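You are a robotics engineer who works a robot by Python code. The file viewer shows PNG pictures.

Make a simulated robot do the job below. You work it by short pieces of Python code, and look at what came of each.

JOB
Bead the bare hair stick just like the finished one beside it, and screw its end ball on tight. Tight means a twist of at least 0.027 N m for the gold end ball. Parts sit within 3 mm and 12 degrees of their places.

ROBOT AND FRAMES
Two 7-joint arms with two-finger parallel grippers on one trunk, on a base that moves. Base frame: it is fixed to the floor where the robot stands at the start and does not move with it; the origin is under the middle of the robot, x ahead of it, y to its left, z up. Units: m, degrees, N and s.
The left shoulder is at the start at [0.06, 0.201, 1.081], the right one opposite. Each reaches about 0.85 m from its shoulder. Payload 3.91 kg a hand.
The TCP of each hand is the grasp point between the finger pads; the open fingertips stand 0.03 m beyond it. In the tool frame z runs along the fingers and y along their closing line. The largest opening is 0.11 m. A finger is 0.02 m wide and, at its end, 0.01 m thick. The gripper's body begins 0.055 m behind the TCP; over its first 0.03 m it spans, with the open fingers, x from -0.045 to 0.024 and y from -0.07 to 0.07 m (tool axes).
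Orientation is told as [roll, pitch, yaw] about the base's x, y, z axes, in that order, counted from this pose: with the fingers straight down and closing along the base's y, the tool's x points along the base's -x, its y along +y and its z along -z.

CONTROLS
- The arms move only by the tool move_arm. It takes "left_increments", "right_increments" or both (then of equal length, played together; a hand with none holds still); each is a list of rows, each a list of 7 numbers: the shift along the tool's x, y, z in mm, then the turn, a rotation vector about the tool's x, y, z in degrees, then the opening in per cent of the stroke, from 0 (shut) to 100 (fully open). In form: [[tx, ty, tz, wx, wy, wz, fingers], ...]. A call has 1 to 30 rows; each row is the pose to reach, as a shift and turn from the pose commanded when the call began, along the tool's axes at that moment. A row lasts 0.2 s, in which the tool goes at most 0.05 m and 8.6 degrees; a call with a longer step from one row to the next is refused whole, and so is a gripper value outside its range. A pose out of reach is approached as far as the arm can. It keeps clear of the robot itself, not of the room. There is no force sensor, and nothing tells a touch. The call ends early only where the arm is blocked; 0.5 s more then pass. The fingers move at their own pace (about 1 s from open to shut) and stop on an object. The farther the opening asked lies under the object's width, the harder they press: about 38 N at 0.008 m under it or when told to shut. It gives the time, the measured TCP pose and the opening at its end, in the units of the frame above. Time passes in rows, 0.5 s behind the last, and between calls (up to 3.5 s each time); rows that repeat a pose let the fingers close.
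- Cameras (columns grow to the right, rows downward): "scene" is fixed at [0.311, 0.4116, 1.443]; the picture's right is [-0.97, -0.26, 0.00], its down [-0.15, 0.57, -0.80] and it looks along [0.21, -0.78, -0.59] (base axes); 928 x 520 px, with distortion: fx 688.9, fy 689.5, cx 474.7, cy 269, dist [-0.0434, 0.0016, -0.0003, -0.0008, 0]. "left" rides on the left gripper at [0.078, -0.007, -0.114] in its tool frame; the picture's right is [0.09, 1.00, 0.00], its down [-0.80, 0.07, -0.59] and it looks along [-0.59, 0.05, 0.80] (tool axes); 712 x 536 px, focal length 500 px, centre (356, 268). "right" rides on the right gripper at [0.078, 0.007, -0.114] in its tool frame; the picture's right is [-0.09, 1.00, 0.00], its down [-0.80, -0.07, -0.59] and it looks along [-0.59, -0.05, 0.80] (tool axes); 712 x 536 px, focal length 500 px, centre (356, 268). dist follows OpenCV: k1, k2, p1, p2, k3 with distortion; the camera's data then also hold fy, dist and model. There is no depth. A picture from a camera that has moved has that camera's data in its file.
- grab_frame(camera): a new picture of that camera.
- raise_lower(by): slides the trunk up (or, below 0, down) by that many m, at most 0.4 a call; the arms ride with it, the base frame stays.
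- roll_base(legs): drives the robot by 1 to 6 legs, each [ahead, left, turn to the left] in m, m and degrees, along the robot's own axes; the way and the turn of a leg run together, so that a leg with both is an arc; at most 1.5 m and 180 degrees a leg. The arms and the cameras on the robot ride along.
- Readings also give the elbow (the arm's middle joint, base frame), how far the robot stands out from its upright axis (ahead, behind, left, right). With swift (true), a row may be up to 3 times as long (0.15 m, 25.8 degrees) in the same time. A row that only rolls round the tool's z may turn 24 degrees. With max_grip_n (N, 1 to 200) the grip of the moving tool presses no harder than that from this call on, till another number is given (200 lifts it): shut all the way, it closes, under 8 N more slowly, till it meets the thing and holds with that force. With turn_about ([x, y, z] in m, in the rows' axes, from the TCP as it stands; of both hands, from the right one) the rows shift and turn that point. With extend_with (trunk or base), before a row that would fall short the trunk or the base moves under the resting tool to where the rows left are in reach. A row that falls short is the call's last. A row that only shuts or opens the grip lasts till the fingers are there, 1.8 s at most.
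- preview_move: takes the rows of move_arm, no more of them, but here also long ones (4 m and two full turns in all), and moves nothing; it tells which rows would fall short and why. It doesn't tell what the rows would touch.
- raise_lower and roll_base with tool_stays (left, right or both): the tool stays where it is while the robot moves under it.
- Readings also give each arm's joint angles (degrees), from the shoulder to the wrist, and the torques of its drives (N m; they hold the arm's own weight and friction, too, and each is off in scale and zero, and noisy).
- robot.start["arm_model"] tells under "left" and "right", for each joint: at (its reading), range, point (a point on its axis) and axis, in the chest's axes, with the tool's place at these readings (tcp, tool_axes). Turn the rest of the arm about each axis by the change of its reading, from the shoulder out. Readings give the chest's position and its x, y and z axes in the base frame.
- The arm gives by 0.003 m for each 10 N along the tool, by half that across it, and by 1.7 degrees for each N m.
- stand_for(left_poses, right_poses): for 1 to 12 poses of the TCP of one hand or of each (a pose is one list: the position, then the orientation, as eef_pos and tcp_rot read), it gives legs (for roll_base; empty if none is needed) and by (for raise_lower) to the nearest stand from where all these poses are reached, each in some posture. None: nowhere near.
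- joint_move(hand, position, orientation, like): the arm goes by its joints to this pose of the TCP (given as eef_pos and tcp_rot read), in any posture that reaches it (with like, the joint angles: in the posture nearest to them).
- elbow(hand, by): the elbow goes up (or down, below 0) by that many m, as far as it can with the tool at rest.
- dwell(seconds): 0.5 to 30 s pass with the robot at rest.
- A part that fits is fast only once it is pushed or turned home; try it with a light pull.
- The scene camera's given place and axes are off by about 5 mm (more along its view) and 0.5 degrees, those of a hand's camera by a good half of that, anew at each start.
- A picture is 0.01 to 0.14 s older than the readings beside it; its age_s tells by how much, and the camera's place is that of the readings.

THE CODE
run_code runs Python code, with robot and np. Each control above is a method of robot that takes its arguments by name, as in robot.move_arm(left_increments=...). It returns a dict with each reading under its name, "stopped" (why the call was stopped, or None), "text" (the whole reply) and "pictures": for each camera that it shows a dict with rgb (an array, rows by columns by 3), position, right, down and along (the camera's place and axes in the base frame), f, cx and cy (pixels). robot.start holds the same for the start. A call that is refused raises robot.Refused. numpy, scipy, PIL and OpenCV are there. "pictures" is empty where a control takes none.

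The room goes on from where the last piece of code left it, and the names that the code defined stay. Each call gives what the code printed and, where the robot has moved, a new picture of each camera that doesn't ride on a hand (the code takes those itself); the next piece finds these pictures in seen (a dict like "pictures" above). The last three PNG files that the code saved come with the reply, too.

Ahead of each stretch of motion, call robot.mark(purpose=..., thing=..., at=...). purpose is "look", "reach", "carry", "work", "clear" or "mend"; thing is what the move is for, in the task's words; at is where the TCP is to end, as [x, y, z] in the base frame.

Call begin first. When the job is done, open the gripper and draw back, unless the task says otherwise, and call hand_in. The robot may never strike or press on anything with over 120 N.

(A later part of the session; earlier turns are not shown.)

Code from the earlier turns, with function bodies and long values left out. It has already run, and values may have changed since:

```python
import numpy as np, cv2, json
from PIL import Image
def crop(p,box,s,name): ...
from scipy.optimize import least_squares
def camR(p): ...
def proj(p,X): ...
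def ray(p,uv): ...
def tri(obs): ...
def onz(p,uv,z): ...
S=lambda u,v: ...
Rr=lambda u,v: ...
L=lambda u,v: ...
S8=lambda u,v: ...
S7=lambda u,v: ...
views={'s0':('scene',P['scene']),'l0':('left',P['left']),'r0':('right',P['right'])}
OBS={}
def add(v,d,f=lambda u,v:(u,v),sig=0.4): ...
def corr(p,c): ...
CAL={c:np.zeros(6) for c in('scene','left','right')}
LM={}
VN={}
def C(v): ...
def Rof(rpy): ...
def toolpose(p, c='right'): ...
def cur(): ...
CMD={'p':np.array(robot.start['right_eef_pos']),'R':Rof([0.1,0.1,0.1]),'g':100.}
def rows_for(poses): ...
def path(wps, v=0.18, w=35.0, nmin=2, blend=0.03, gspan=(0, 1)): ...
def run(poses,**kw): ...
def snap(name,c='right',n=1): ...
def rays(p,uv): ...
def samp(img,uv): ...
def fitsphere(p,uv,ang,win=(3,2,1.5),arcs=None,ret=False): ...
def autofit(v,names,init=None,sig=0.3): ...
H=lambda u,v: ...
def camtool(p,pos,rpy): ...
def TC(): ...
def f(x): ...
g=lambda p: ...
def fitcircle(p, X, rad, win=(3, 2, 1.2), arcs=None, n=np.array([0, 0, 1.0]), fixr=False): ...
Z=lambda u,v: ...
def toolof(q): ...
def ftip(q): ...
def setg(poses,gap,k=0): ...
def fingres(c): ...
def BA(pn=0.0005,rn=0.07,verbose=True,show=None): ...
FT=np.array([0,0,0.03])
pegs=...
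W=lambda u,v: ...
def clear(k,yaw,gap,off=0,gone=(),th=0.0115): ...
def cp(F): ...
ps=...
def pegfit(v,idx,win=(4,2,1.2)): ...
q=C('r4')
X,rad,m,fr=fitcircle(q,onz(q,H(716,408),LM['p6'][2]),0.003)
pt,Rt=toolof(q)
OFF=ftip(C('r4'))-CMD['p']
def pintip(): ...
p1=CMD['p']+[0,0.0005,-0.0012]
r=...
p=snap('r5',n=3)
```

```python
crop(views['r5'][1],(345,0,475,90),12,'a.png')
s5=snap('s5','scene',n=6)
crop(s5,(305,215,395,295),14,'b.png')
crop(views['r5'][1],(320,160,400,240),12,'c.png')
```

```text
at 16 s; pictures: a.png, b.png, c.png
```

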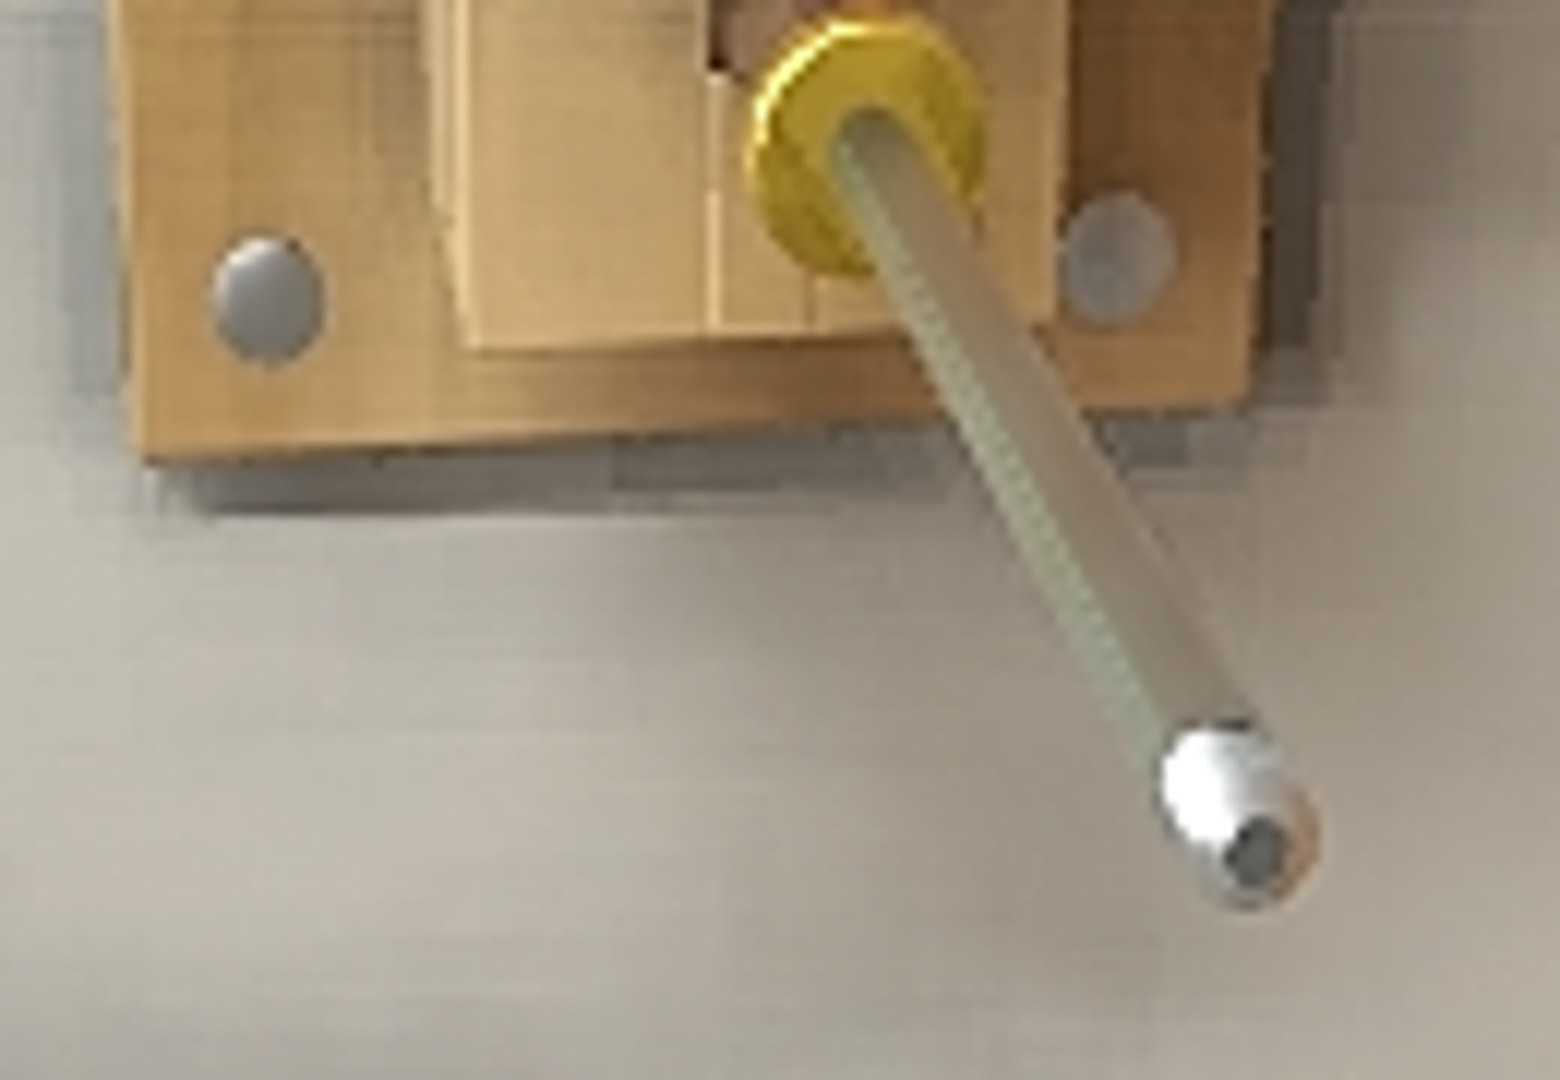

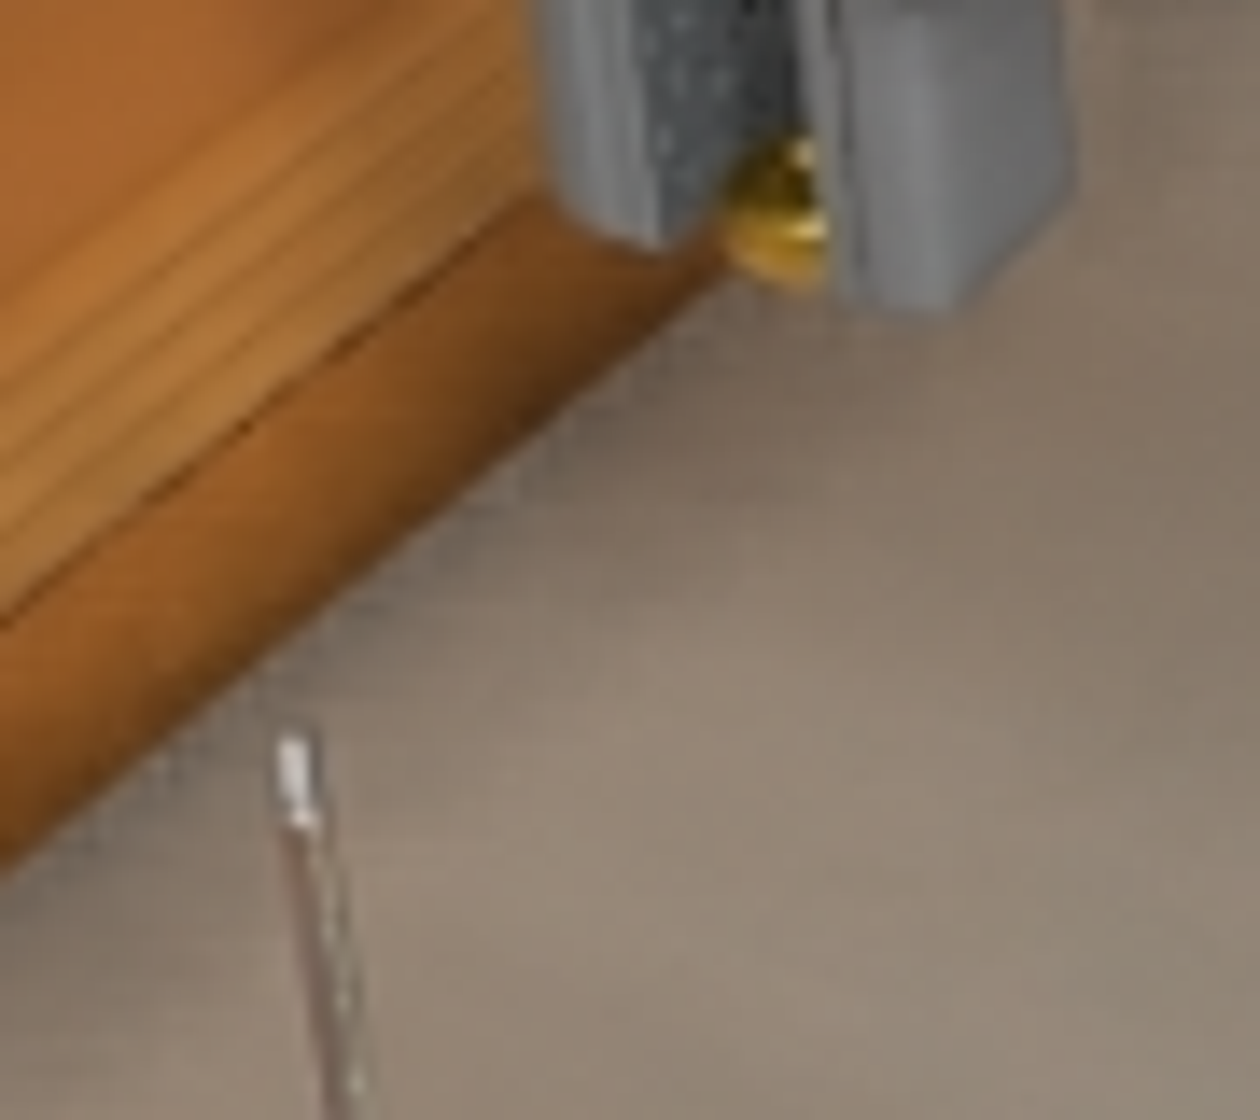

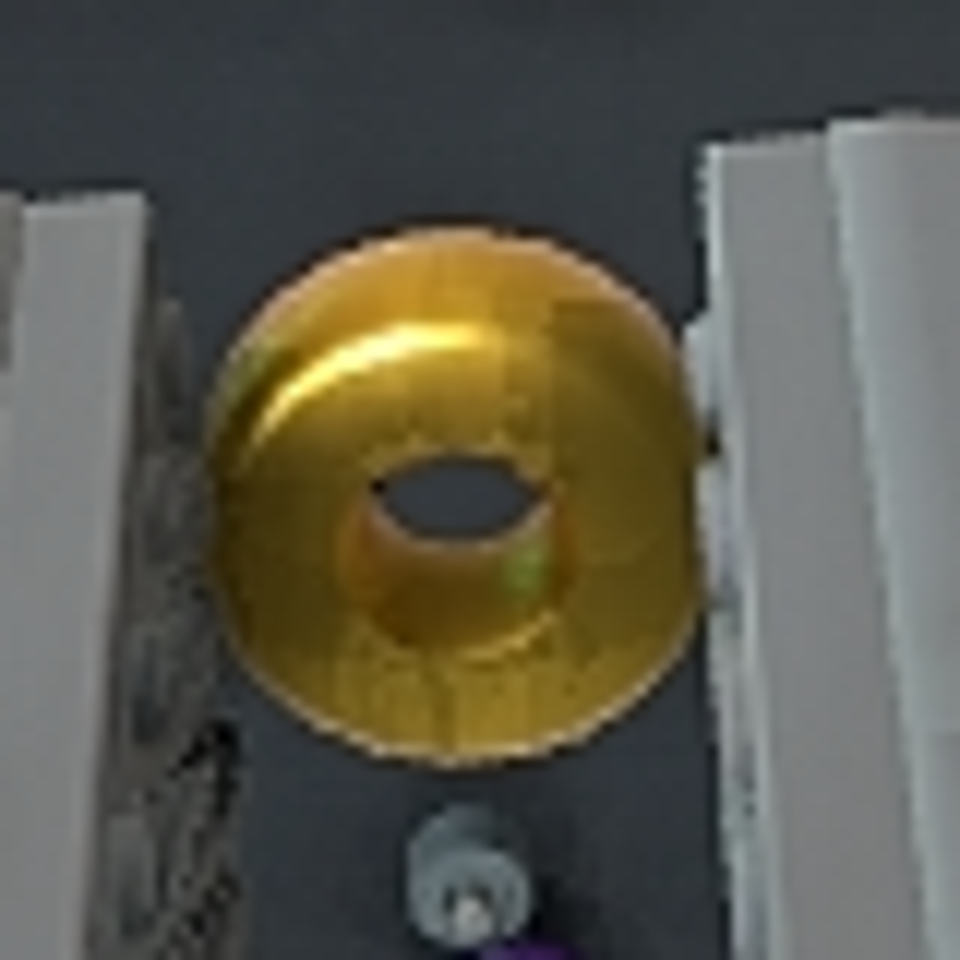

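```python
def Zc(x0,y0,s): return lambda u,v:(x0+u/s-.5,y0+v/s-.5)
add('r5',dict(tip=(1255,853),collarT=(872,154),scr1=(268,298)),Zc(345,0,12),0.4)
add('s0',dict(tip=(294,732)),Zc(305,215,14),0.5)
add('s0',dict(collarT=(397,434)),Zc(319,325,20),0.4)
autofit('r5',['purpB','pinkB','ball','purpS','green','white2'])
BA(show=['tip','collarT','collar','ball','pinkB','purpB'])
def heldcirc(v,z,uv,rad=0.003,**kw):
    t=TC(); t['rgb']=views[v][1]['rgb']; X,rad,m,fr=fitcircle(t,onz(t,uv,z),rad,**kw); print('held hole in tool',X*1e3,'dia',round(rad*2e3,2),round(m,2),round(fr,2)); return X
Zh=Zc(320,160,12)
hb=heldcirc('r5',0.0275,Zh(460,550))
# check by the outline: its middle is the spacer's middle
t=TC(); print('outline mid',onz(t,Zh(459,495),0.0305)*1e3,'lens mid',onz(t,Zh(461,498),0.0305)*1e3)
q=C('r4'); pt,Rt=toolof(q); print('r4 ftip',ftip(q))
pegfit('r4b',[6,9,10],(3,2,1.2)); autofit('r4b',['blue']); BA(verbose=False); print('r4b ftip',ftip(C('r4b')),'peg z',LM['p6'][2]); print('r5 ftip',ftip(C('r5')),CMD['p'])
```

```text
r5 purpB [291.68 138.94] shift [ 0.6 -2.1] dia 19.66 res 0.13 0.91
r5 pinkB [353.36 136.02] shift [ 0.4 -1.5] dia 19.7 res 0.1 1.0
r5 ball [415.86 135.02] shift [ 0.2 -1.3] dia 15.69 res 0.19 1.0
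r5 purpS [363.24 245.62] shift [ 0.4 -2. ] dia 13.73 res 0.16 0.83
r5 green [377.39 286.09] shift [ 0.5 -2. ] dia 14.0 res 0.22 0.93
r5 white2 [343.27 304.91] shift [ 0.3 -1.9] dia 13.61 res 0.12 1.0
scene [-3.4623  4.1919 -0.5245] [-0.2262 -0.4173 -0.1688] sd [2.13 2.68 2.23] [0.15 0.13 0.16]
left [ 0.3756 -0.9295 -0.8899] [-0.14    0.1439  0.1321] sd [1.34 1.46 1.4 ] [0.16 0.16 0.14]
right [-0.7084 -0.6235  0.1156] [ 0.0956 -0.0933  0.2252] sd [0.3  0.28 0.45] [0.09 0.09 0.12]
ball [ 0.6123 -0.2132  0.8042] [0.43 0.38 0.66]
pinkB [ 0.5635 -0.2022  0.8002] [0.4  0.36 0.64]
purpB [ 0.5147 -0.1912  0.8004] [0.4  0.38 0.66]
collar [ 0.6261 -0.1111  0.8855] [0.92 0.77 1.19]
tip [ 0.6252 -0.1102  1.0045] [0.48 0.69 1.51]
collarT [ 0.6254 -0.1107  0.8891] [0.49 0.52 1.2 ]
s0 rms 0.15 {} 
l0 rms 0.25 {} (array([ 0.02, -0.06, -0.02]), array([-0.011,  0.011,  0.01 ]))
r0 rms 0.11 {} (array([-0.16, -0.17,  0.02]), array([ 0.049, -0.038, -0.023]))
r1 rms 0.13 {} (array([0.4 , 0.13, 0.18]), array([0.004, 0.033, 0.017]))
r2 rms 0.2 {} (array([ 0.47, -0.36, -0.16]), array([0.042, 0.005, 0.052]))
r3 rms 0.08 {} (array([-0.45, -0.11,  0.63]), array([-0.011,  0.004, -0.019]))
r4 rms 0.03 {} (array([ 0.12,  0.32, -0.41]), array([-0.016,  0.013,  0.005]))
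r5 rms 0.09 {} (array([-0.16,  0.41, -0.12]), array([-0.081, -0.009, -0.016]))
held hole in tool [-0.309  -0.4248 27.5   ] dia 5.95 0.12 0.88
outline mid [-0.2337 -0.0811 30.5   ] lens mid [-0.3303 -0.0354 30.5   ]
r4 ftip [ 0.5397 -0.273   0.7884]
r4b p6 bad [-0.0346 -0.5151  0.    ] 9.329414261736568 0.18215962949940048 0.1527777777777778
r4b p9 bad [-0.2088  0.2359  0.    ] 8.180528100299869 0.33677428512692975 0.2638888888888889
r4b p10 bad [-0.5365 -0.2072  0.    ] 9.250628140521572 0.21800572860484485 0.3055555555555556
r4b blue [199.45 162.46] shift [-0.1 -1.8] dia 19.33 res 0.33 0.26
r4b ftip [ 0.5411 -0.2707  0.7868] peg z 0.7915699049754337
r5 ftip [ 0.586  -0.1302  1.0451] [ 0.5857 -0.1289  1.0745]
at 16 s; pictures: none, as the robot has not moved
```

```python
for k in list(OBS):
    if k[0]=='r4b': del OBS[k]
VN.pop('r4b',None)
hb=heldcirc('r5',0.0256,Zh(460,550))
def align(v,hb,h,yaw=None):
    # command position that puts the held axis over the pin, fingertips h above its tip
    pt,Rt=toolof(C(v)); B=pt+Rt@hb; F=pt+Rt@FT
    return CMD['p']+np.r_[(LM['tip']-B)[:2],LM['tip'][2]+h-F[2]]
r=run(path([(align('r5',hb,0.022),-100,0)],v=0.08))
p=snap('r6',n=3); crop(p,(0,0,712,536),2,'a.png'); crop(p,(306,110,406,230),10,'b.png')
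s6=snap('s6','scene',n=6); crop(s6,(285,215,375,295),14,'c.png')
```

```text
held hole in tool [ 0.7463 -0.3186 25.6   ] dia 5.88 0.18 0.88
t 17.9 pos [0.6237, -0.1097, 1.0561] err [-1.4 -0.1  0.3] rot [-0.1, 0.1, -100.1] gap 0.0129 stopped None q [-20.2, 54.8, -13.8, 46.5, -8.4, 83.7, 113.2]
at 18 s; pictures: scene, a.png, b.png, c.png
```

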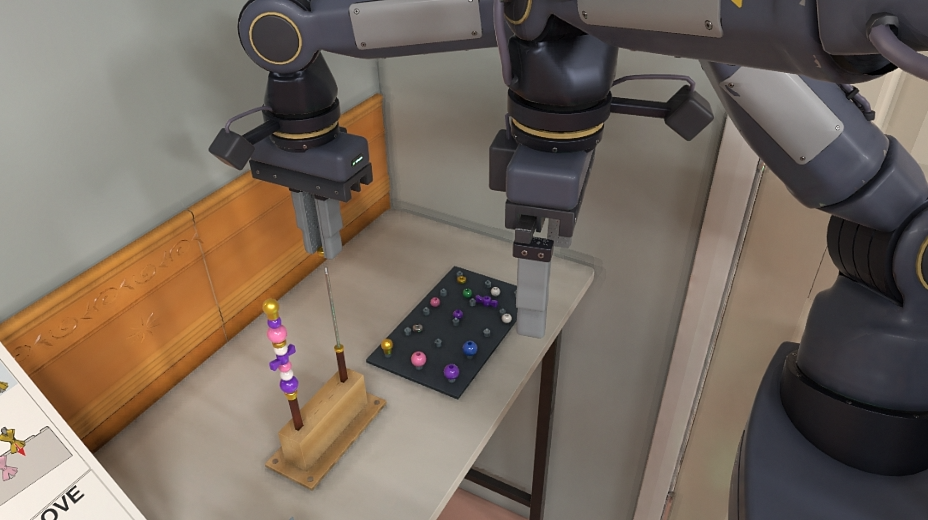

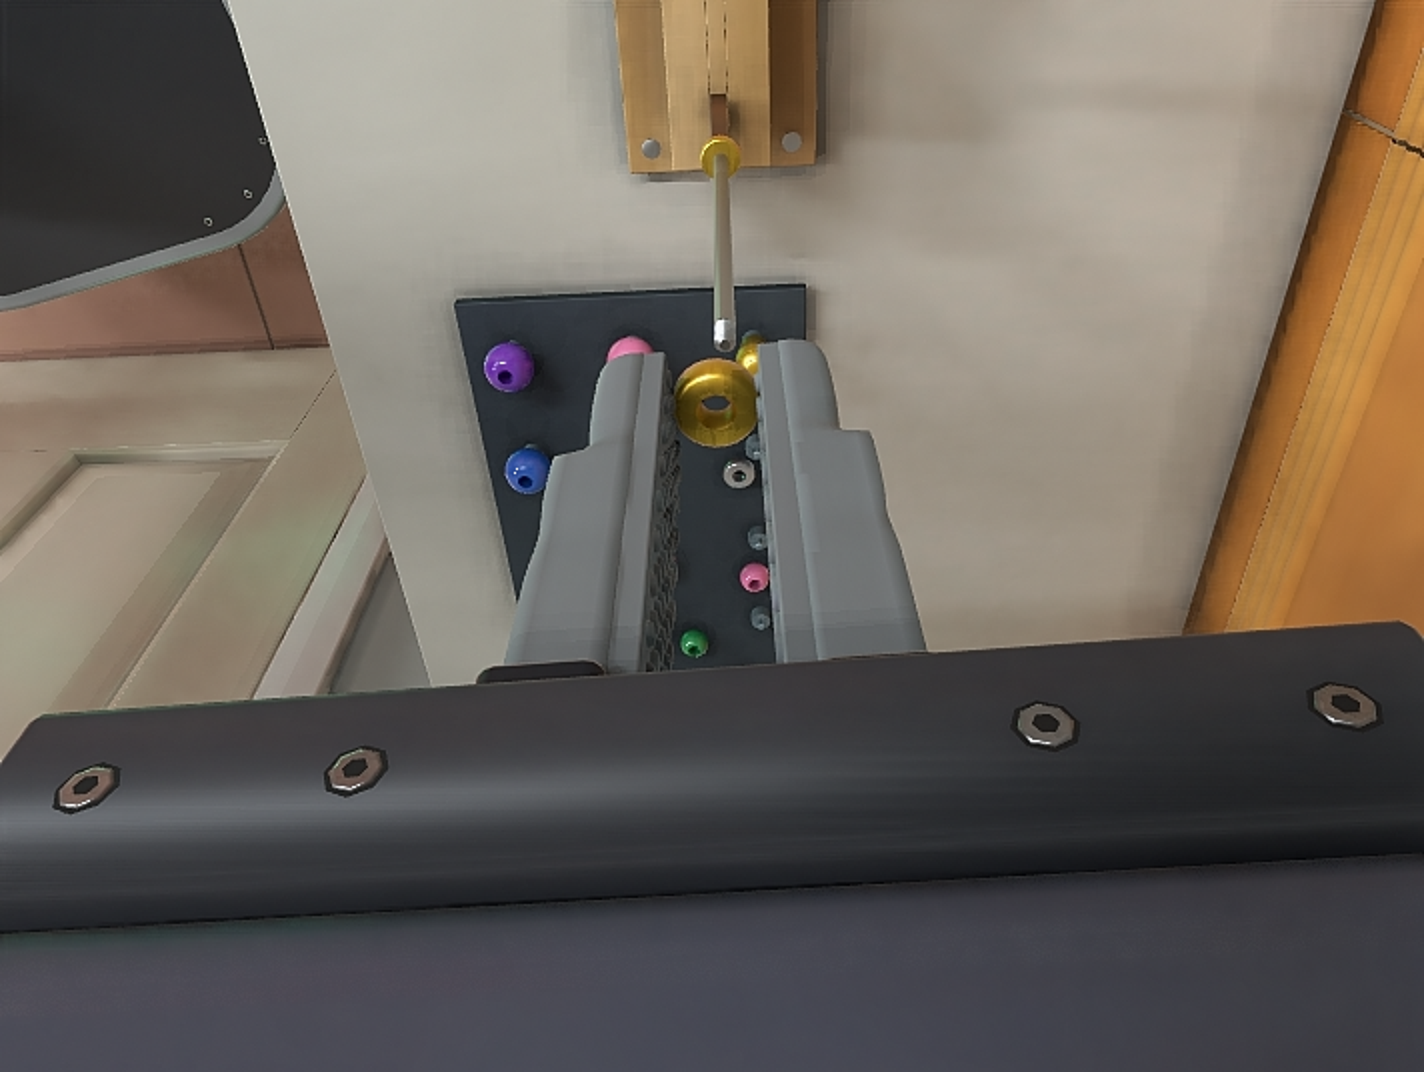

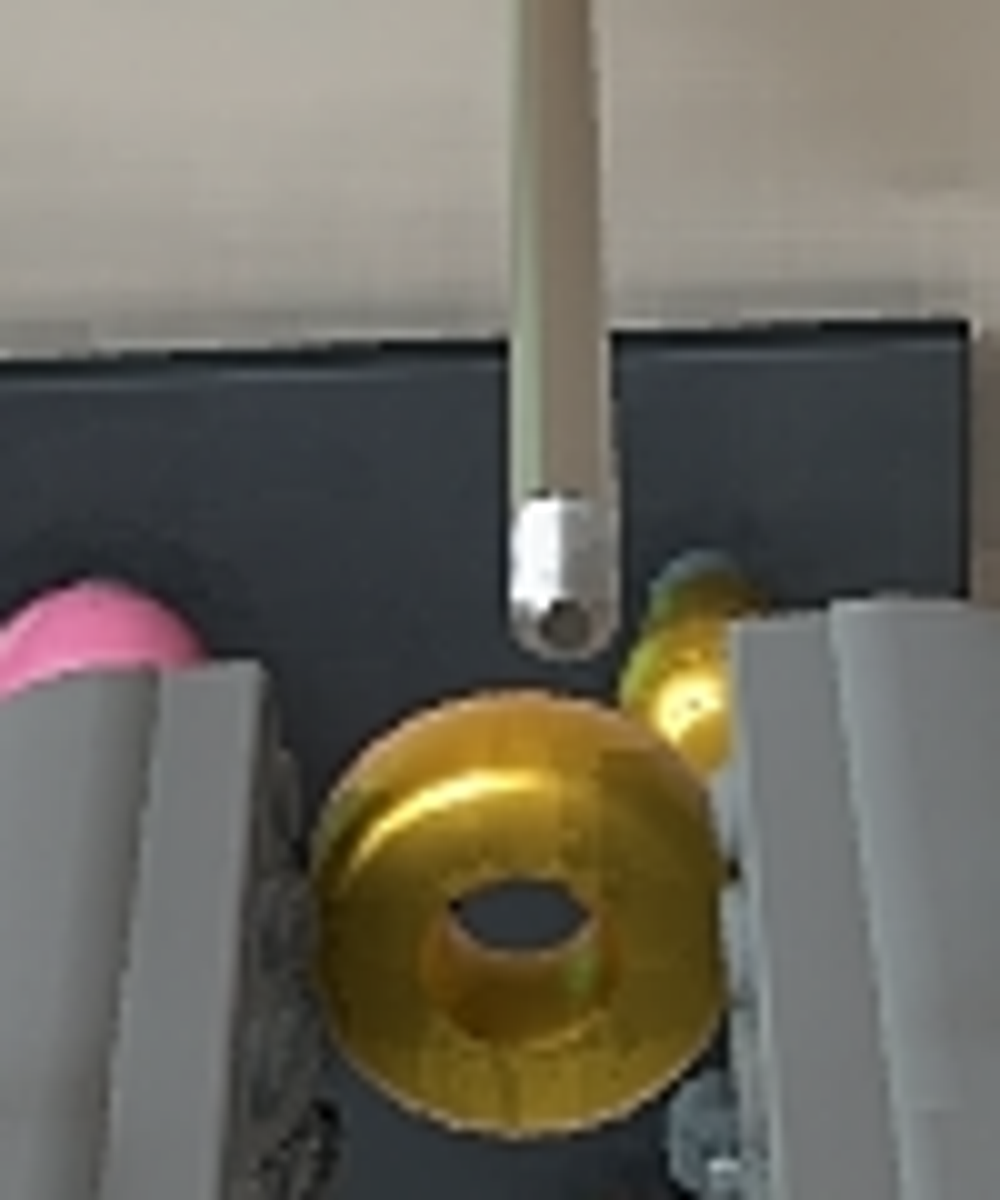

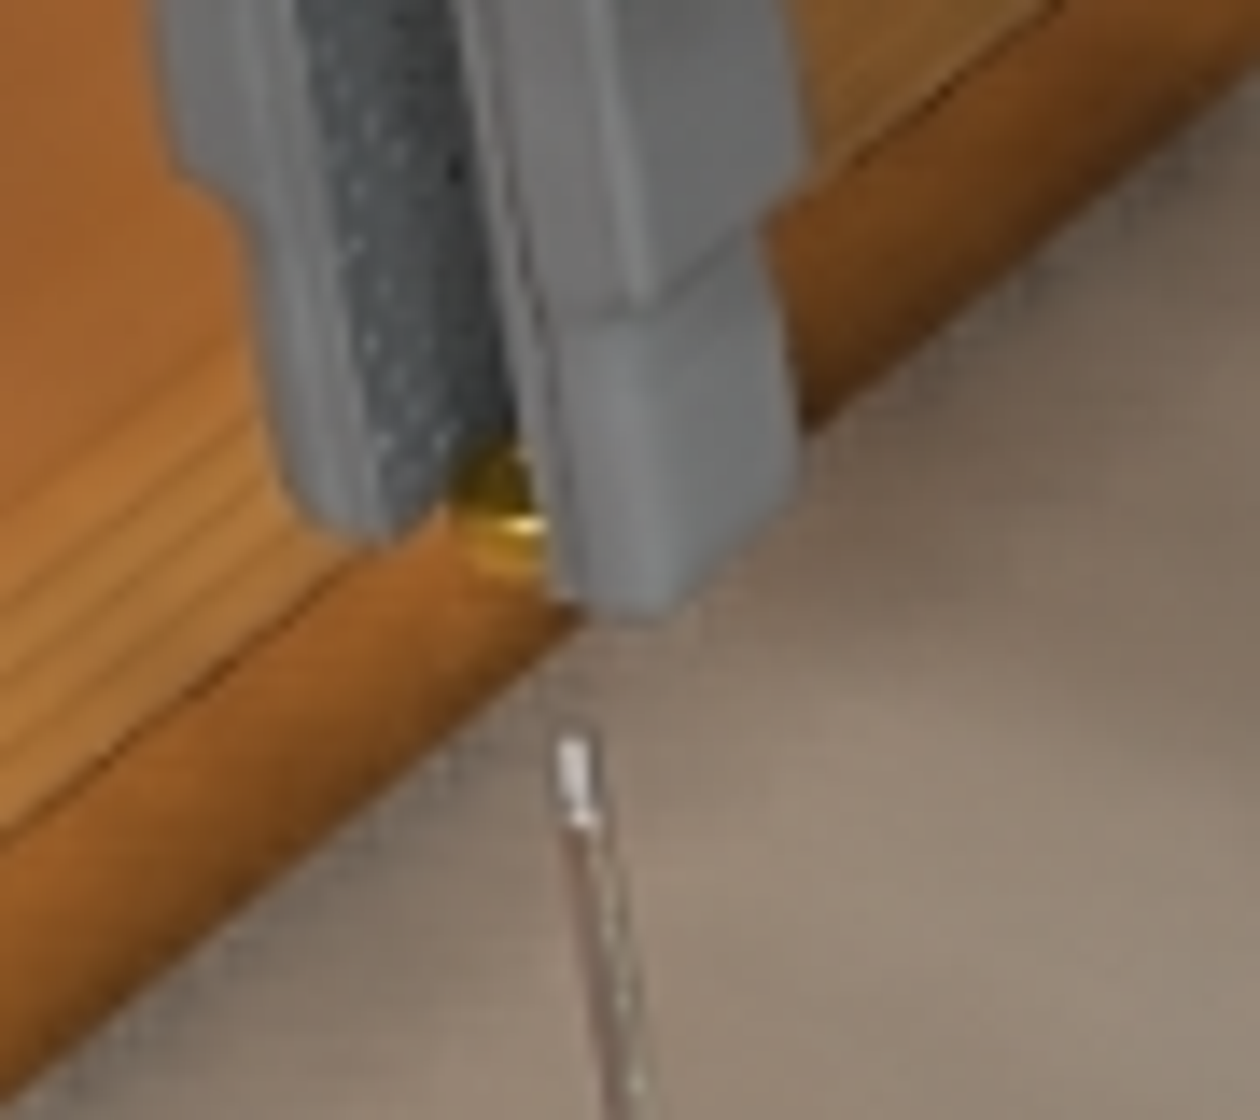

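```python
add('r6',dict(tip=(566,623)),Zc(306,110,10),0.3)
def circobs(v,k,rad,win=(3,2,1.2),arcs=None,sig=0.3):
    q=C(v); X,r_,m,fr=fitcircle(q,LM[k],rad,win=win,arcs=arcs); print(v,k,np.round((X-LM[k])*1e3,2),round(r_*2e3,2),round(m,2),round(fr,2)); OBS[(v,k)]=(proj(q,X),sig)
autofit('r6',['purpB','green','pinkS'])
circobs('r6','scr1',0.0035); circobs('r5','scr1',0.0035)
circobs('r6','collarT',0.006,arcs=[(320,60),(120,220)]); circobs('r5','collarT',0.006,arcs=[(320,20),(100,200)])
LM['scr3']=onz(C('r6'),H(791,142),LM['scr1'][2]); circobs('r6','scr3',0.0035); circobs('r5','scr3',0.0035)
BA(show=['tip','collarT','scr1','scr3'])
pt,Rt=toolof(C('r6')); print('tip in tool',Rt.T@(LM['tip']-pt)*1e3,'B',pt+Rt@hb, Rt[:,2])
print('corr',(align('r6',hb,0)-CMD['p'])*1e3)
def overlay(p,pts,box,s,name):
    im=np.array(Image.fromarray(p['rgb']).crop(box).resize(((box[2]-box[0])*s,(box[3]-box[1])*s),Image.BICUBIC))
    for u in np.atleast_2d(proj(p,pts)): cv2.circle(im,(int((u[0]+.5-box[0])*s),int((u[1]+.5-box[1])*s)),2,(255,0,0),-1)
    Image.fromarray(im).save(name)
def ring(X,r,n=40): t=np.linspace(0,2*np.pi,n); return X+r*np.c_[np.cos(t),np.sin(t),0*t]
cs=[pt+Rt@[x,y,.0297] for x in(-.0098,.0098) for y in(-.0072,.0072)]
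overlay(C('s6'),np.r_[cs,ring(pt+Rt@hb+[0,0,-.002],.007),ring(pt+Rt@hb+[0,0,-.0045],.007),ring(LM['tip']-[0,0,.001],.002,12)],(295,235,355,285),20,'a.png')
```

```text
r6 purpB [254.08 183.28] shift [ 0.3 -0.3] dia 19.9 res 0.15 0.9
r6 green [346.78 321.46] shift [ 0.1 -0.1] dia 13.75 res 0.23 0.83
r6 pinkS [377.05 288.33] shift [ 0.5 -0.5] dia 14.01 res 0.18 0.97
r6 scr1 [-0.16  0.05  0.  ] 6.99 0.18 1.0
r5 scr1 [-0.04 -0.11  0.  ] 7.05 0.1 1.0
r6 collarT [0.12 0.   0.  ] 10.28 0.23 0.9
r5 collarT [-0.12 -0.3   0.  ] 10.29 0.13 0.88
r6 scr3 [ 0.25 -0.07  0.  ] 7.08 0.12 1.0
r5 scr3 [ 0.12 -0.3   0.  ] 7.17 0.19 0.96
scene [-3.6409  5.1234  0.2898] [-0.1783 -0.4109 -0.1827] sd [2.06 2.36 2.05] [0.14 0.12 0.15]
left [ 0.3263 -1.0363 -0.6574] [-0.1348  0.144   0.1133] sd [1.32 1.46 1.36] [0.16 0.15 0.14]
right [-0.6676 -0.6364  0.1166] [ 0.0901 -0.1045  0.2168] sd [0.27 0.26 0.45] [0.08 0.08 0.11]
scr1 [ 0.5945 -0.1285  0.7845] [0.46 0.4  0.92]
tip [ 0.6255 -0.1106  1.0035] [0.35 0.55 1.06]
collarT [ 0.6253 -0.111   0.8885] [0.38 0.43 1.05]
scr3 [ 0.6451 -0.14    0.7846] [0.48 0.84 3.14]
s0 rms 0.16 {} 
l0 rms 0.25 {} (array([ 0.02, -0.06, -0.02]), array([-0.01 ,  0.011,  0.009]))
r0 rms 0.12 {} (array([-0.14, -0.18,  0.01]), array([ 0.052, -0.034, -0.023]))
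r1 rms 0.13 {} (array([0.43, 0.12, 0.19]), array([0.005, 0.034, 0.014]))
r2 rms 0.2 {} (array([ 0.48, -0.38, -0.12]), array([0.045, 0.006, 0.048]))
r3 rms 0.08 {} (array([-0.45, -0.14,  0.68]), array([-0.01 ,  0.004, -0.02 ]))
r4 rms 0.03 {} (array([ 0.13,  0.28, -0.4 ]), array([-0.015,  0.014,  0.003]))
r5 rms 0.1 {} (array([ 0.03,  0.48, -0.22]), array([-0.067, -0.024, -0.039]))
r6 rms 0.08 {} (array([-0.19,  0.09,  0.03]), array([-0.021,  0.01 ,  0.031]))
tip in tool [-0.2479  1.5544 51.7076] B [ 0.6239 -0.1093  1.0296] [-0.0025  0.0007 -1.    ]
corr [  1.6019  -1.2915 -21.7116]
at 18 s; pictures: a.png
```

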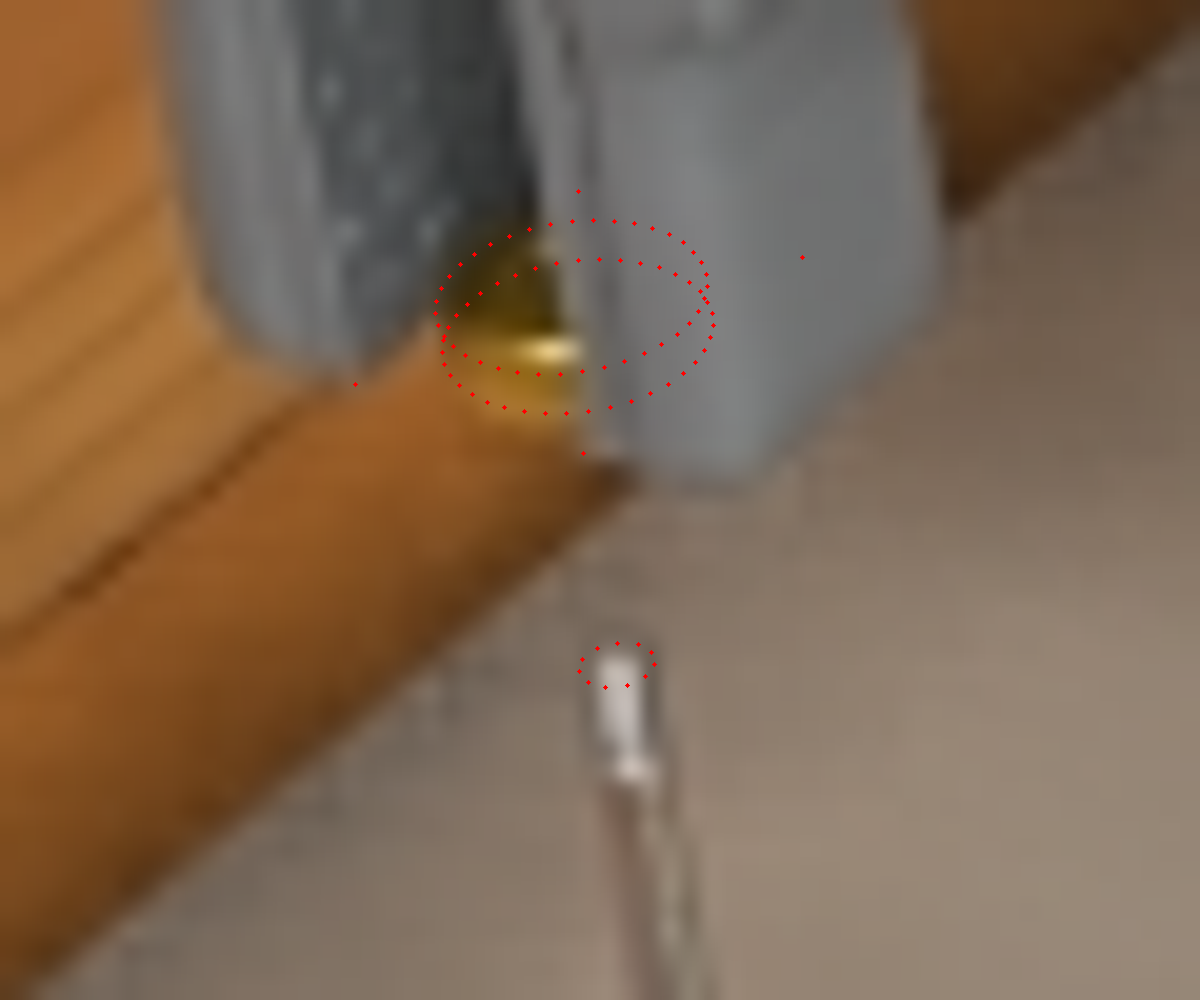

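```python
def pose(v,pn=0.0006,rn=0.07):
    c,p=views[v]; ks=[k for vv,k in OBS if vv==v]
    def res(n): 
        e=np.atleast_2d(proj(corr(p,CAL[c]+n),np.array([LM[k] for k in ks])))-np.array([OBS[(v,k)][0] for k in ks])
        return np.r_[n/np.r_[[pn]*3,np.radians([rn]*3)],(e/np.array([OBS[(v,k)][1] for k in ks])[:,None]).ravel()]
    s=least_squares(res,np.zeros(6),x_scale=1e-3,loss='soft_l1',f_scale=1.5); VN[v]=s.x
    print(v,'pose noise',np.round(s.x[:3]*1e3,2),np.round(np.degrees(s.x[3:]),2),'res/sig',dict(zip(ks,np.round(np.linalg.norm(s.fun[6:].reshape(-1,2),axis=1),1).tolist())))
def pinoff(v):
    # sideways offset of the bare shaft near its top, in the picture
    q=C(v); img=q['rgb'].astype(float)
    return q
t=align('r6',hb,0.004)
r=run(path([(np.r_[t[:2],CMD['p'][2]-0.008],-100,0),(t,-100,0)],v=0.04,blend=0.003))
p=snap('r7',n=3)
for i in range(2):
    circobs('r7','scr1',0.0035); circobs('r7','scr3',0.0035); circobs('r7','collarT',0.00515,arcs=[(320,60),(120,220)]); autofit('r7',['purpB']); pose('r7')
print('corr',(align('r7',hb,0)-CMD['p'])*1e3)
overlay(C('r7'),np.r_[ring(LM['tip'],.001,10),ring(LM['tip']-[0,0,.03],.002,12)],(306,110,406,230),10,'b.png')
```

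```text
t 19.1 pos [0.6269, -0.1107, 1.0393] err [0.2 0.2 1.2] rot [-0.1, 0.0, -100.1] gap 0.0129 stopped None q [-19.5, 55.7, -13.8, 47.8, -8.3, 81.3, 113.0]
r7 scr1 [-0.13  0.5   0.  ] 7.14 0.15 1.0
r7 scr3 [0.14 0.28 0.  ] 6.94 0.17 1.0
r7 collarT [-0.    0.35  0.  ] 10.35 0.11 0.9
r7 purpB [246.5  191.81] shift [-0.4 -0.3] dia 19.96 res 0.1 0.86
r7 pose noise [0.04 0.11 0.43] [-0.01  0.02 -0.01] res/sig {'scr1': 0.7, 'scr3': 0.8, 'collarT': 0.1, 'purpB': 0.5}
r7 scr1 [-0.08  0.11  0.  ] 7.13 0.19 1.0
r7 scr3 [ 0.16 -0.08  0.  ] 6.93 0.1 1.0
r7 collarT [0.02 0.01 0.  ] 10.34 0.15 0.9
r7 purpB [246.49 191.81] shift [-0.1  0.1] dia 19.95 res 0.11 0.87
r7 pose noise [0.04 0.11 0.44] [-0.01  0.02 -0.01] res/sig {'scr1': 0.6, 'scr3': 0.8, 'collarT': 0.1, 'purpB': 0.5}
corr [-0.8219  0.534  -5.19  ]
at 19 s; pictures: scene, b.png
```

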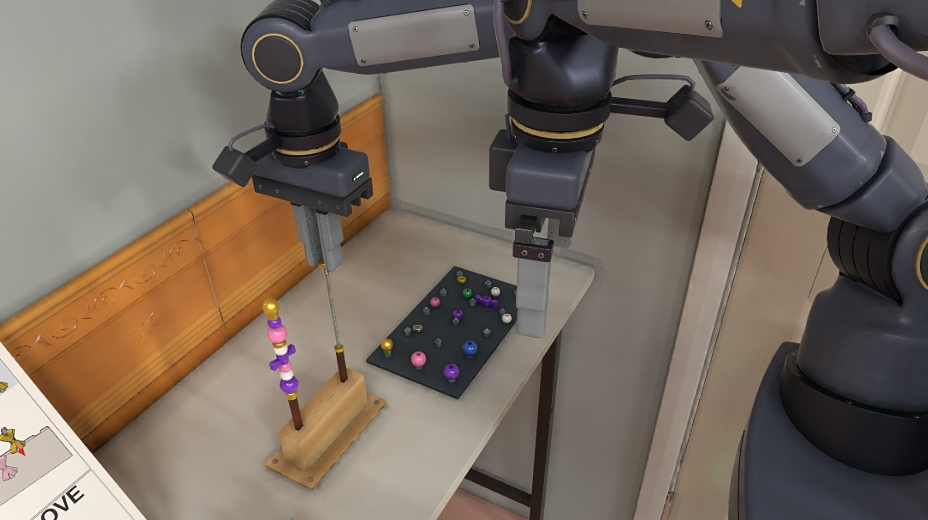

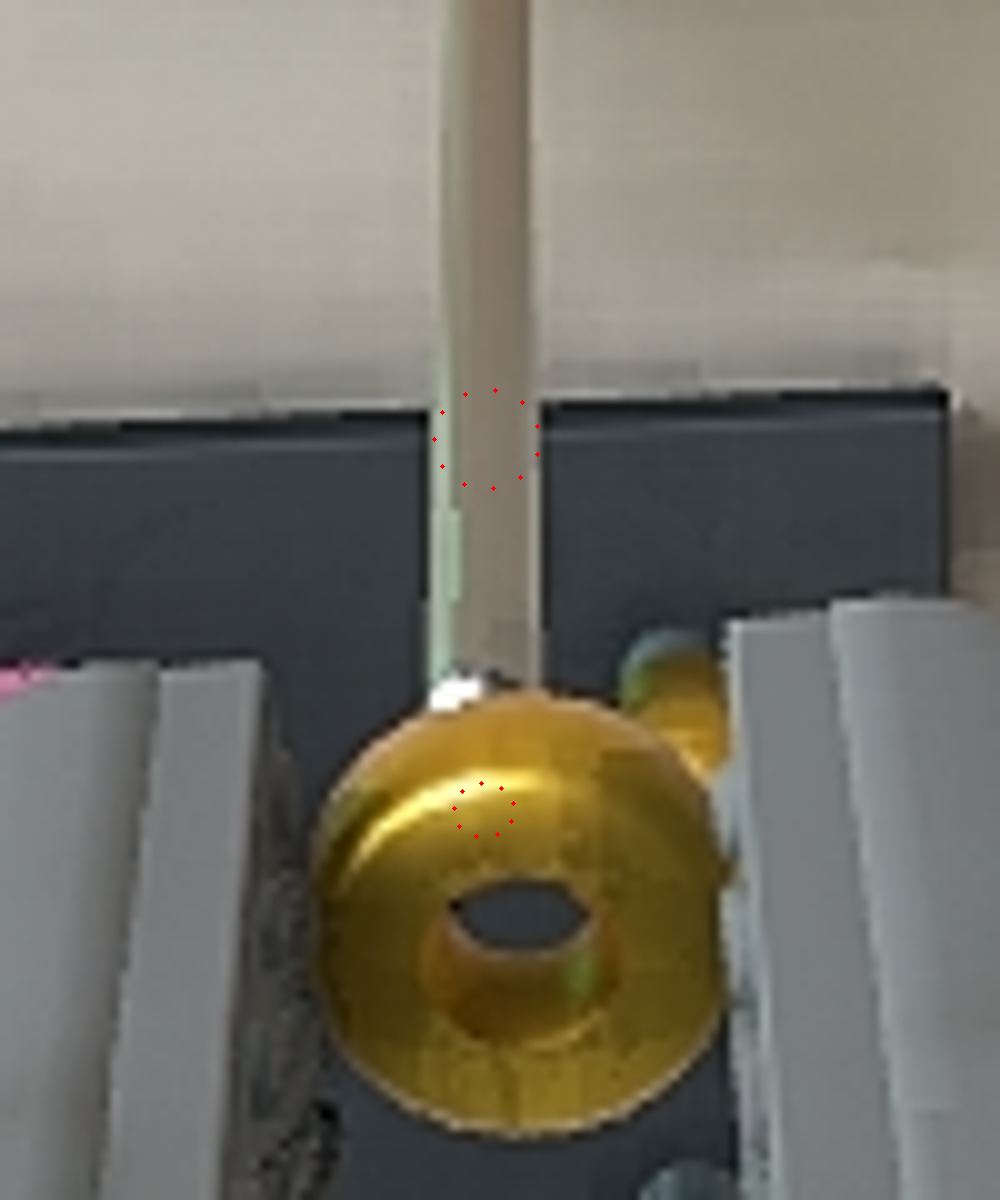

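```python
def descend(t,z_end,slow=0.012,vs=0.02,vf=0.07):
    # t: aligned xy; trims in the first row, goes slowly over the first stretch, then faster
    z=CMD['p'][2]; zs=[]; z0=z; v=0
    while z>z_end+1e-5:
        vm=vs if z0-z<slow else vf
        v=min(vm,v+0.022,max(0.012,np.sqrt(2*0.09*(z-z_end))*0.9)); z=max(z_end,z-v*0.2); zs.append(z)
    return [(np.r_[t[:2],z],CMD['R'],CMD['g']) for z in zs]
t=align('r7',hb,-0.070)
ps=descend(t,t[2]); ps=[(np.r_[t[:2],CMD['p'][2]-0.001],CMD['R'],0)]+ps; print(len(ps))
r=run(ps)
p=snap('r8',n=2); crop(p,(156,60,556,360),3,'a.png')
```

```text
10
t 21.5 pos [0.626, -0.1107, 0.9643] err [ 0.1 -0.3  1.4] rot [-0.1, 0.0, -100.1] gap 0.0129 stopped None q [-17.8, 59.3, -14.2, 54.6, -8.0, 70.6, 113.2]
at 22 s; pictures: scene, a.png
```

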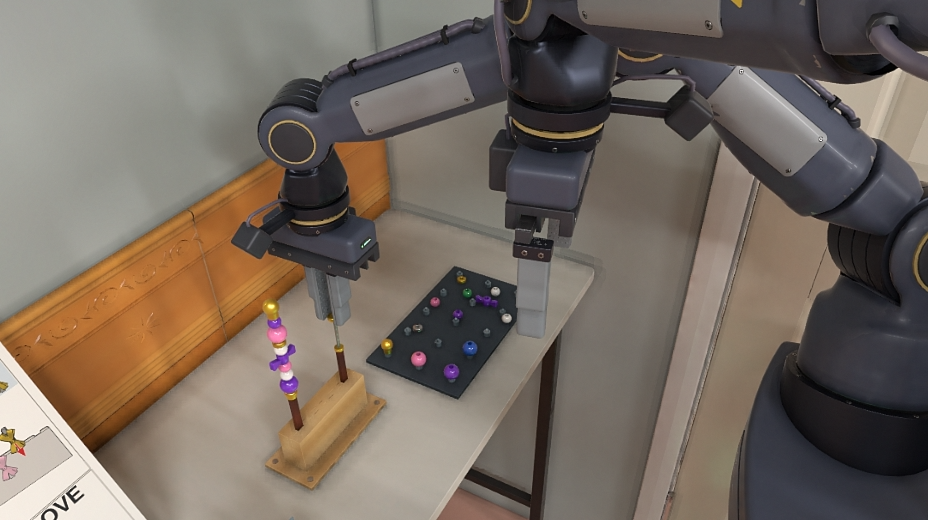

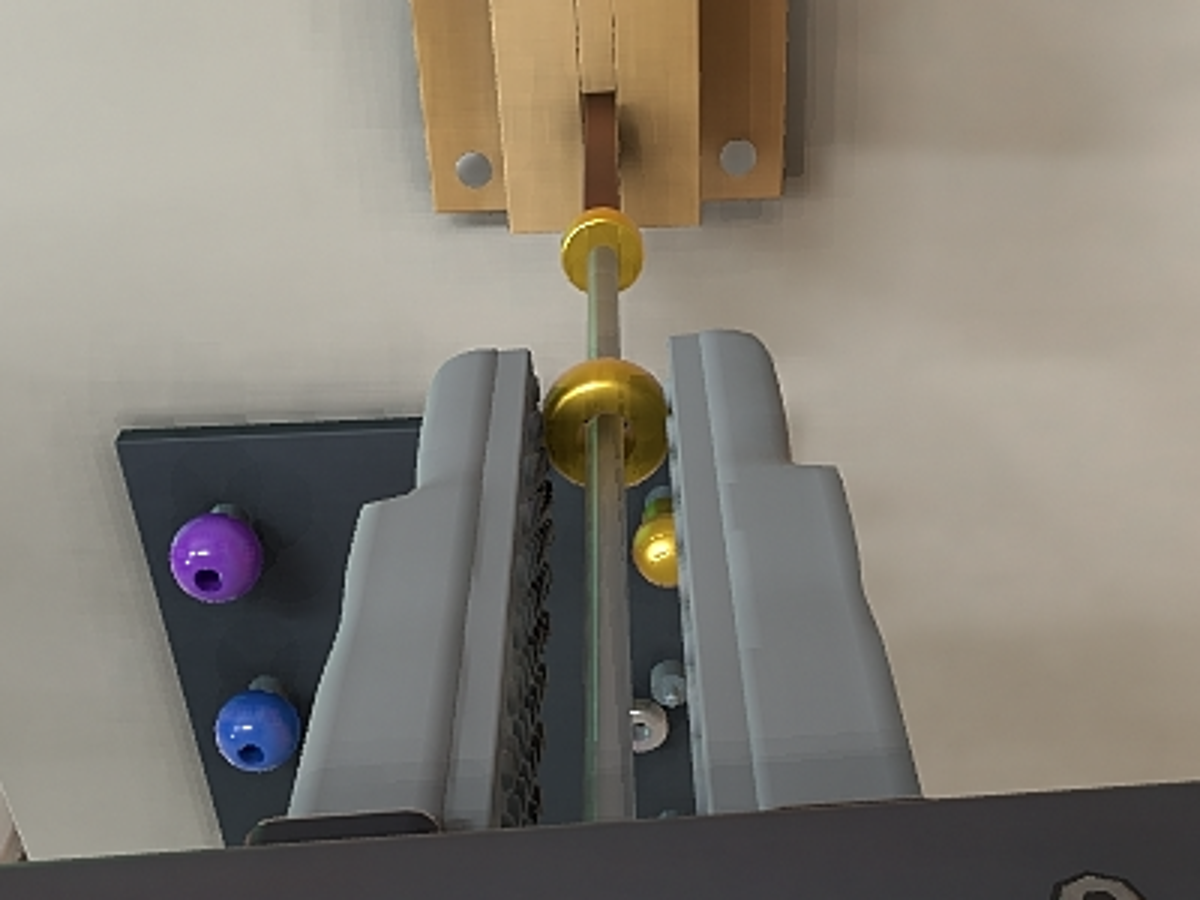

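```python
R100=Rof([0,0,-100]); AX=t[:2]+(R100@hb)[:2]   # command xy of the pin's axis while descending
ZT=t[2]+0.070   # command z with the fingertips level with the pin tip
print(AX,ZT,LM['tip'])
circobs('r8','scr1',0.0035); circobs('r8','scr3',0.0035); circobs('r8','collarT',0.00515,arcs=[(320,60),(120,220)]); autofit('r8',['purpB','blue']); circobs('r7','scr1',0.0035)
BA(show=['tip','collarT','purpB'])
OFF=np.array([-0.0007,-0.0008,-0.0292])
def tcp(F): return [round(float(F[0]),4),round(float(F[1]),4),round(float(F[2])+0.03,4)]
def release(thing,gap):
    robot.mark(purpose='clear',thing=thing,at=[round(float(x),4) for x in CMD['p']])
    return run([(CMD['p'],CMD['R'],gap/0.11*100)])
release('gold spacer',0.032)
p=snap('r8b'); crop(p,(256,60,456,260),4,'b.png')
X=LM['purpB']; F=[X[0],X[1],X[2]-0.0055]
robot.mark(purpose='reach',thing='big purple bead',at=tcp(F))
c=CMD['p']
ps=path([(c+[-0.007,-0.04,0.004],-100,0.032),(cp([0.555,-0.188,0.925]),-100,0.032),(cp([X[0],X[1],0.85]),-100,0.032),(cp(F),-100,0.032)],v=0.12,blend=0.02)
print(len(ps)); r=run(ps)
p=snap('r9',n=2); crop(p,(0,0,712,400),2,'a.png')
```

```text
[ 0.6257 -0.1096] 1.032941999431613 [ 0.6255 -0.1106  1.0035]
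r8 scr1 [-0.58 -0.26  0.  ] 7.17 0.11 0.97
r8 scr3 [-0.11 -0.32  0.  ] 7.14 0.12 1.0
r8 collarT [-0.16 -0.64  0.  ] 10.45 0.1 0.88
r8 purpB [227.79 245.57] shift [-0.9  1. ] dia 19.99 res 0.17 0.89
r8 blue [241.5  303.12] shift [-0.7  0.9] dia 19.92 res 0.19 0.94
r7 scr1 [-0.08  0.1   0.  ] 7.14 0.19 1.0
scene [-3.6145  4.6737  0.1334] [-0.2019 -0.4131 -0.1751] sd [2.02 2.28 1.99] [0.13 0.12 0.15]
left [ 0.3063 -0.9642 -0.8279] [-0.1413  0.1545  0.1237] sd [1.31 1.46 1.35] [0.16 0.15 0.13]
right [-0.7622 -0.6234  0.1207] [ 0.0953 -0.0747  0.2343] sd [0.26 0.25 0.44] [0.07 0.07 0.11]
purpB [ 0.5147 -0.1912  0.8005] [0.34 0.34 0.56]
tip [ 0.6255 -0.1105  1.0037] [0.3  0.52 1.03]
collarT [ 0.6254 -0.111   0.8888] [0.3  0.38 0.91]
s0 rms 0.16 {} 
l0 rms 0.26 {} (array([ 0.02, -0.06, -0.02]), array([-0.011,  0.012,  0.009]))
r0 rms 0.12 {} (array([-0.18, -0.17,  0.02]), array([ 0.048, -0.044, -0.024]))
r1 rms 0.13 {} (array([0.41, 0.14, 0.15]), array([0.004, 0.033, 0.014]))
r2 rms 0.2 {} (array([ 0.52, -0.36, -0.19]), array([0.044, 0.007, 0.049]))
r3 rms 0.08 {} (array([-0.39, -0.11,  0.59]), array([-0.011,  0.006, -0.02 ]))
r4 rms 0.03 {} (array([ 0.11,  0.29, -0.46]), array([-0.015,  0.013,  0.005]))
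r5 rms 0.11 {} (array([ 0.06,  0.54, -0.3 ]), array([-0.064, -0.049, -0.035]))
r6 rms 0.11 {} (array([-0.17,  0.2 , -0.1 ]), array([-0.013, -0.009,  0.037]))
r7 rms 0.07 {} (array([0.06, 0.23, 0.17]), array([-0.01 ,  0.003, -0.006]))
r8 rms 0.12 {} (array([-0.09, -0.52,  0.24]), array([ 0.007,  0.053, -0.003]))
t 22.3 pos [0.6267, -0.1103, 0.964] err [0.8 0.1 1.1] rot [-0.1, 0.0, -100.1] gap 0.0319 stopped None q [-17.8, 59.6, -14.1, 54.1, -8.0, 70.9, 113.2]
15
t 25.8 pos [0.5169, -0.1897, 0.8254] err [1.5 0.7 1.2] rot [-0.1, 0.0, -100.1] gap 0.0319 stopped None q [-10.5, 54.7, -16.6, 90.6, -11.0, 36.6, 109.8]
at 26 s; pictures: scene, b.png, a.png
```

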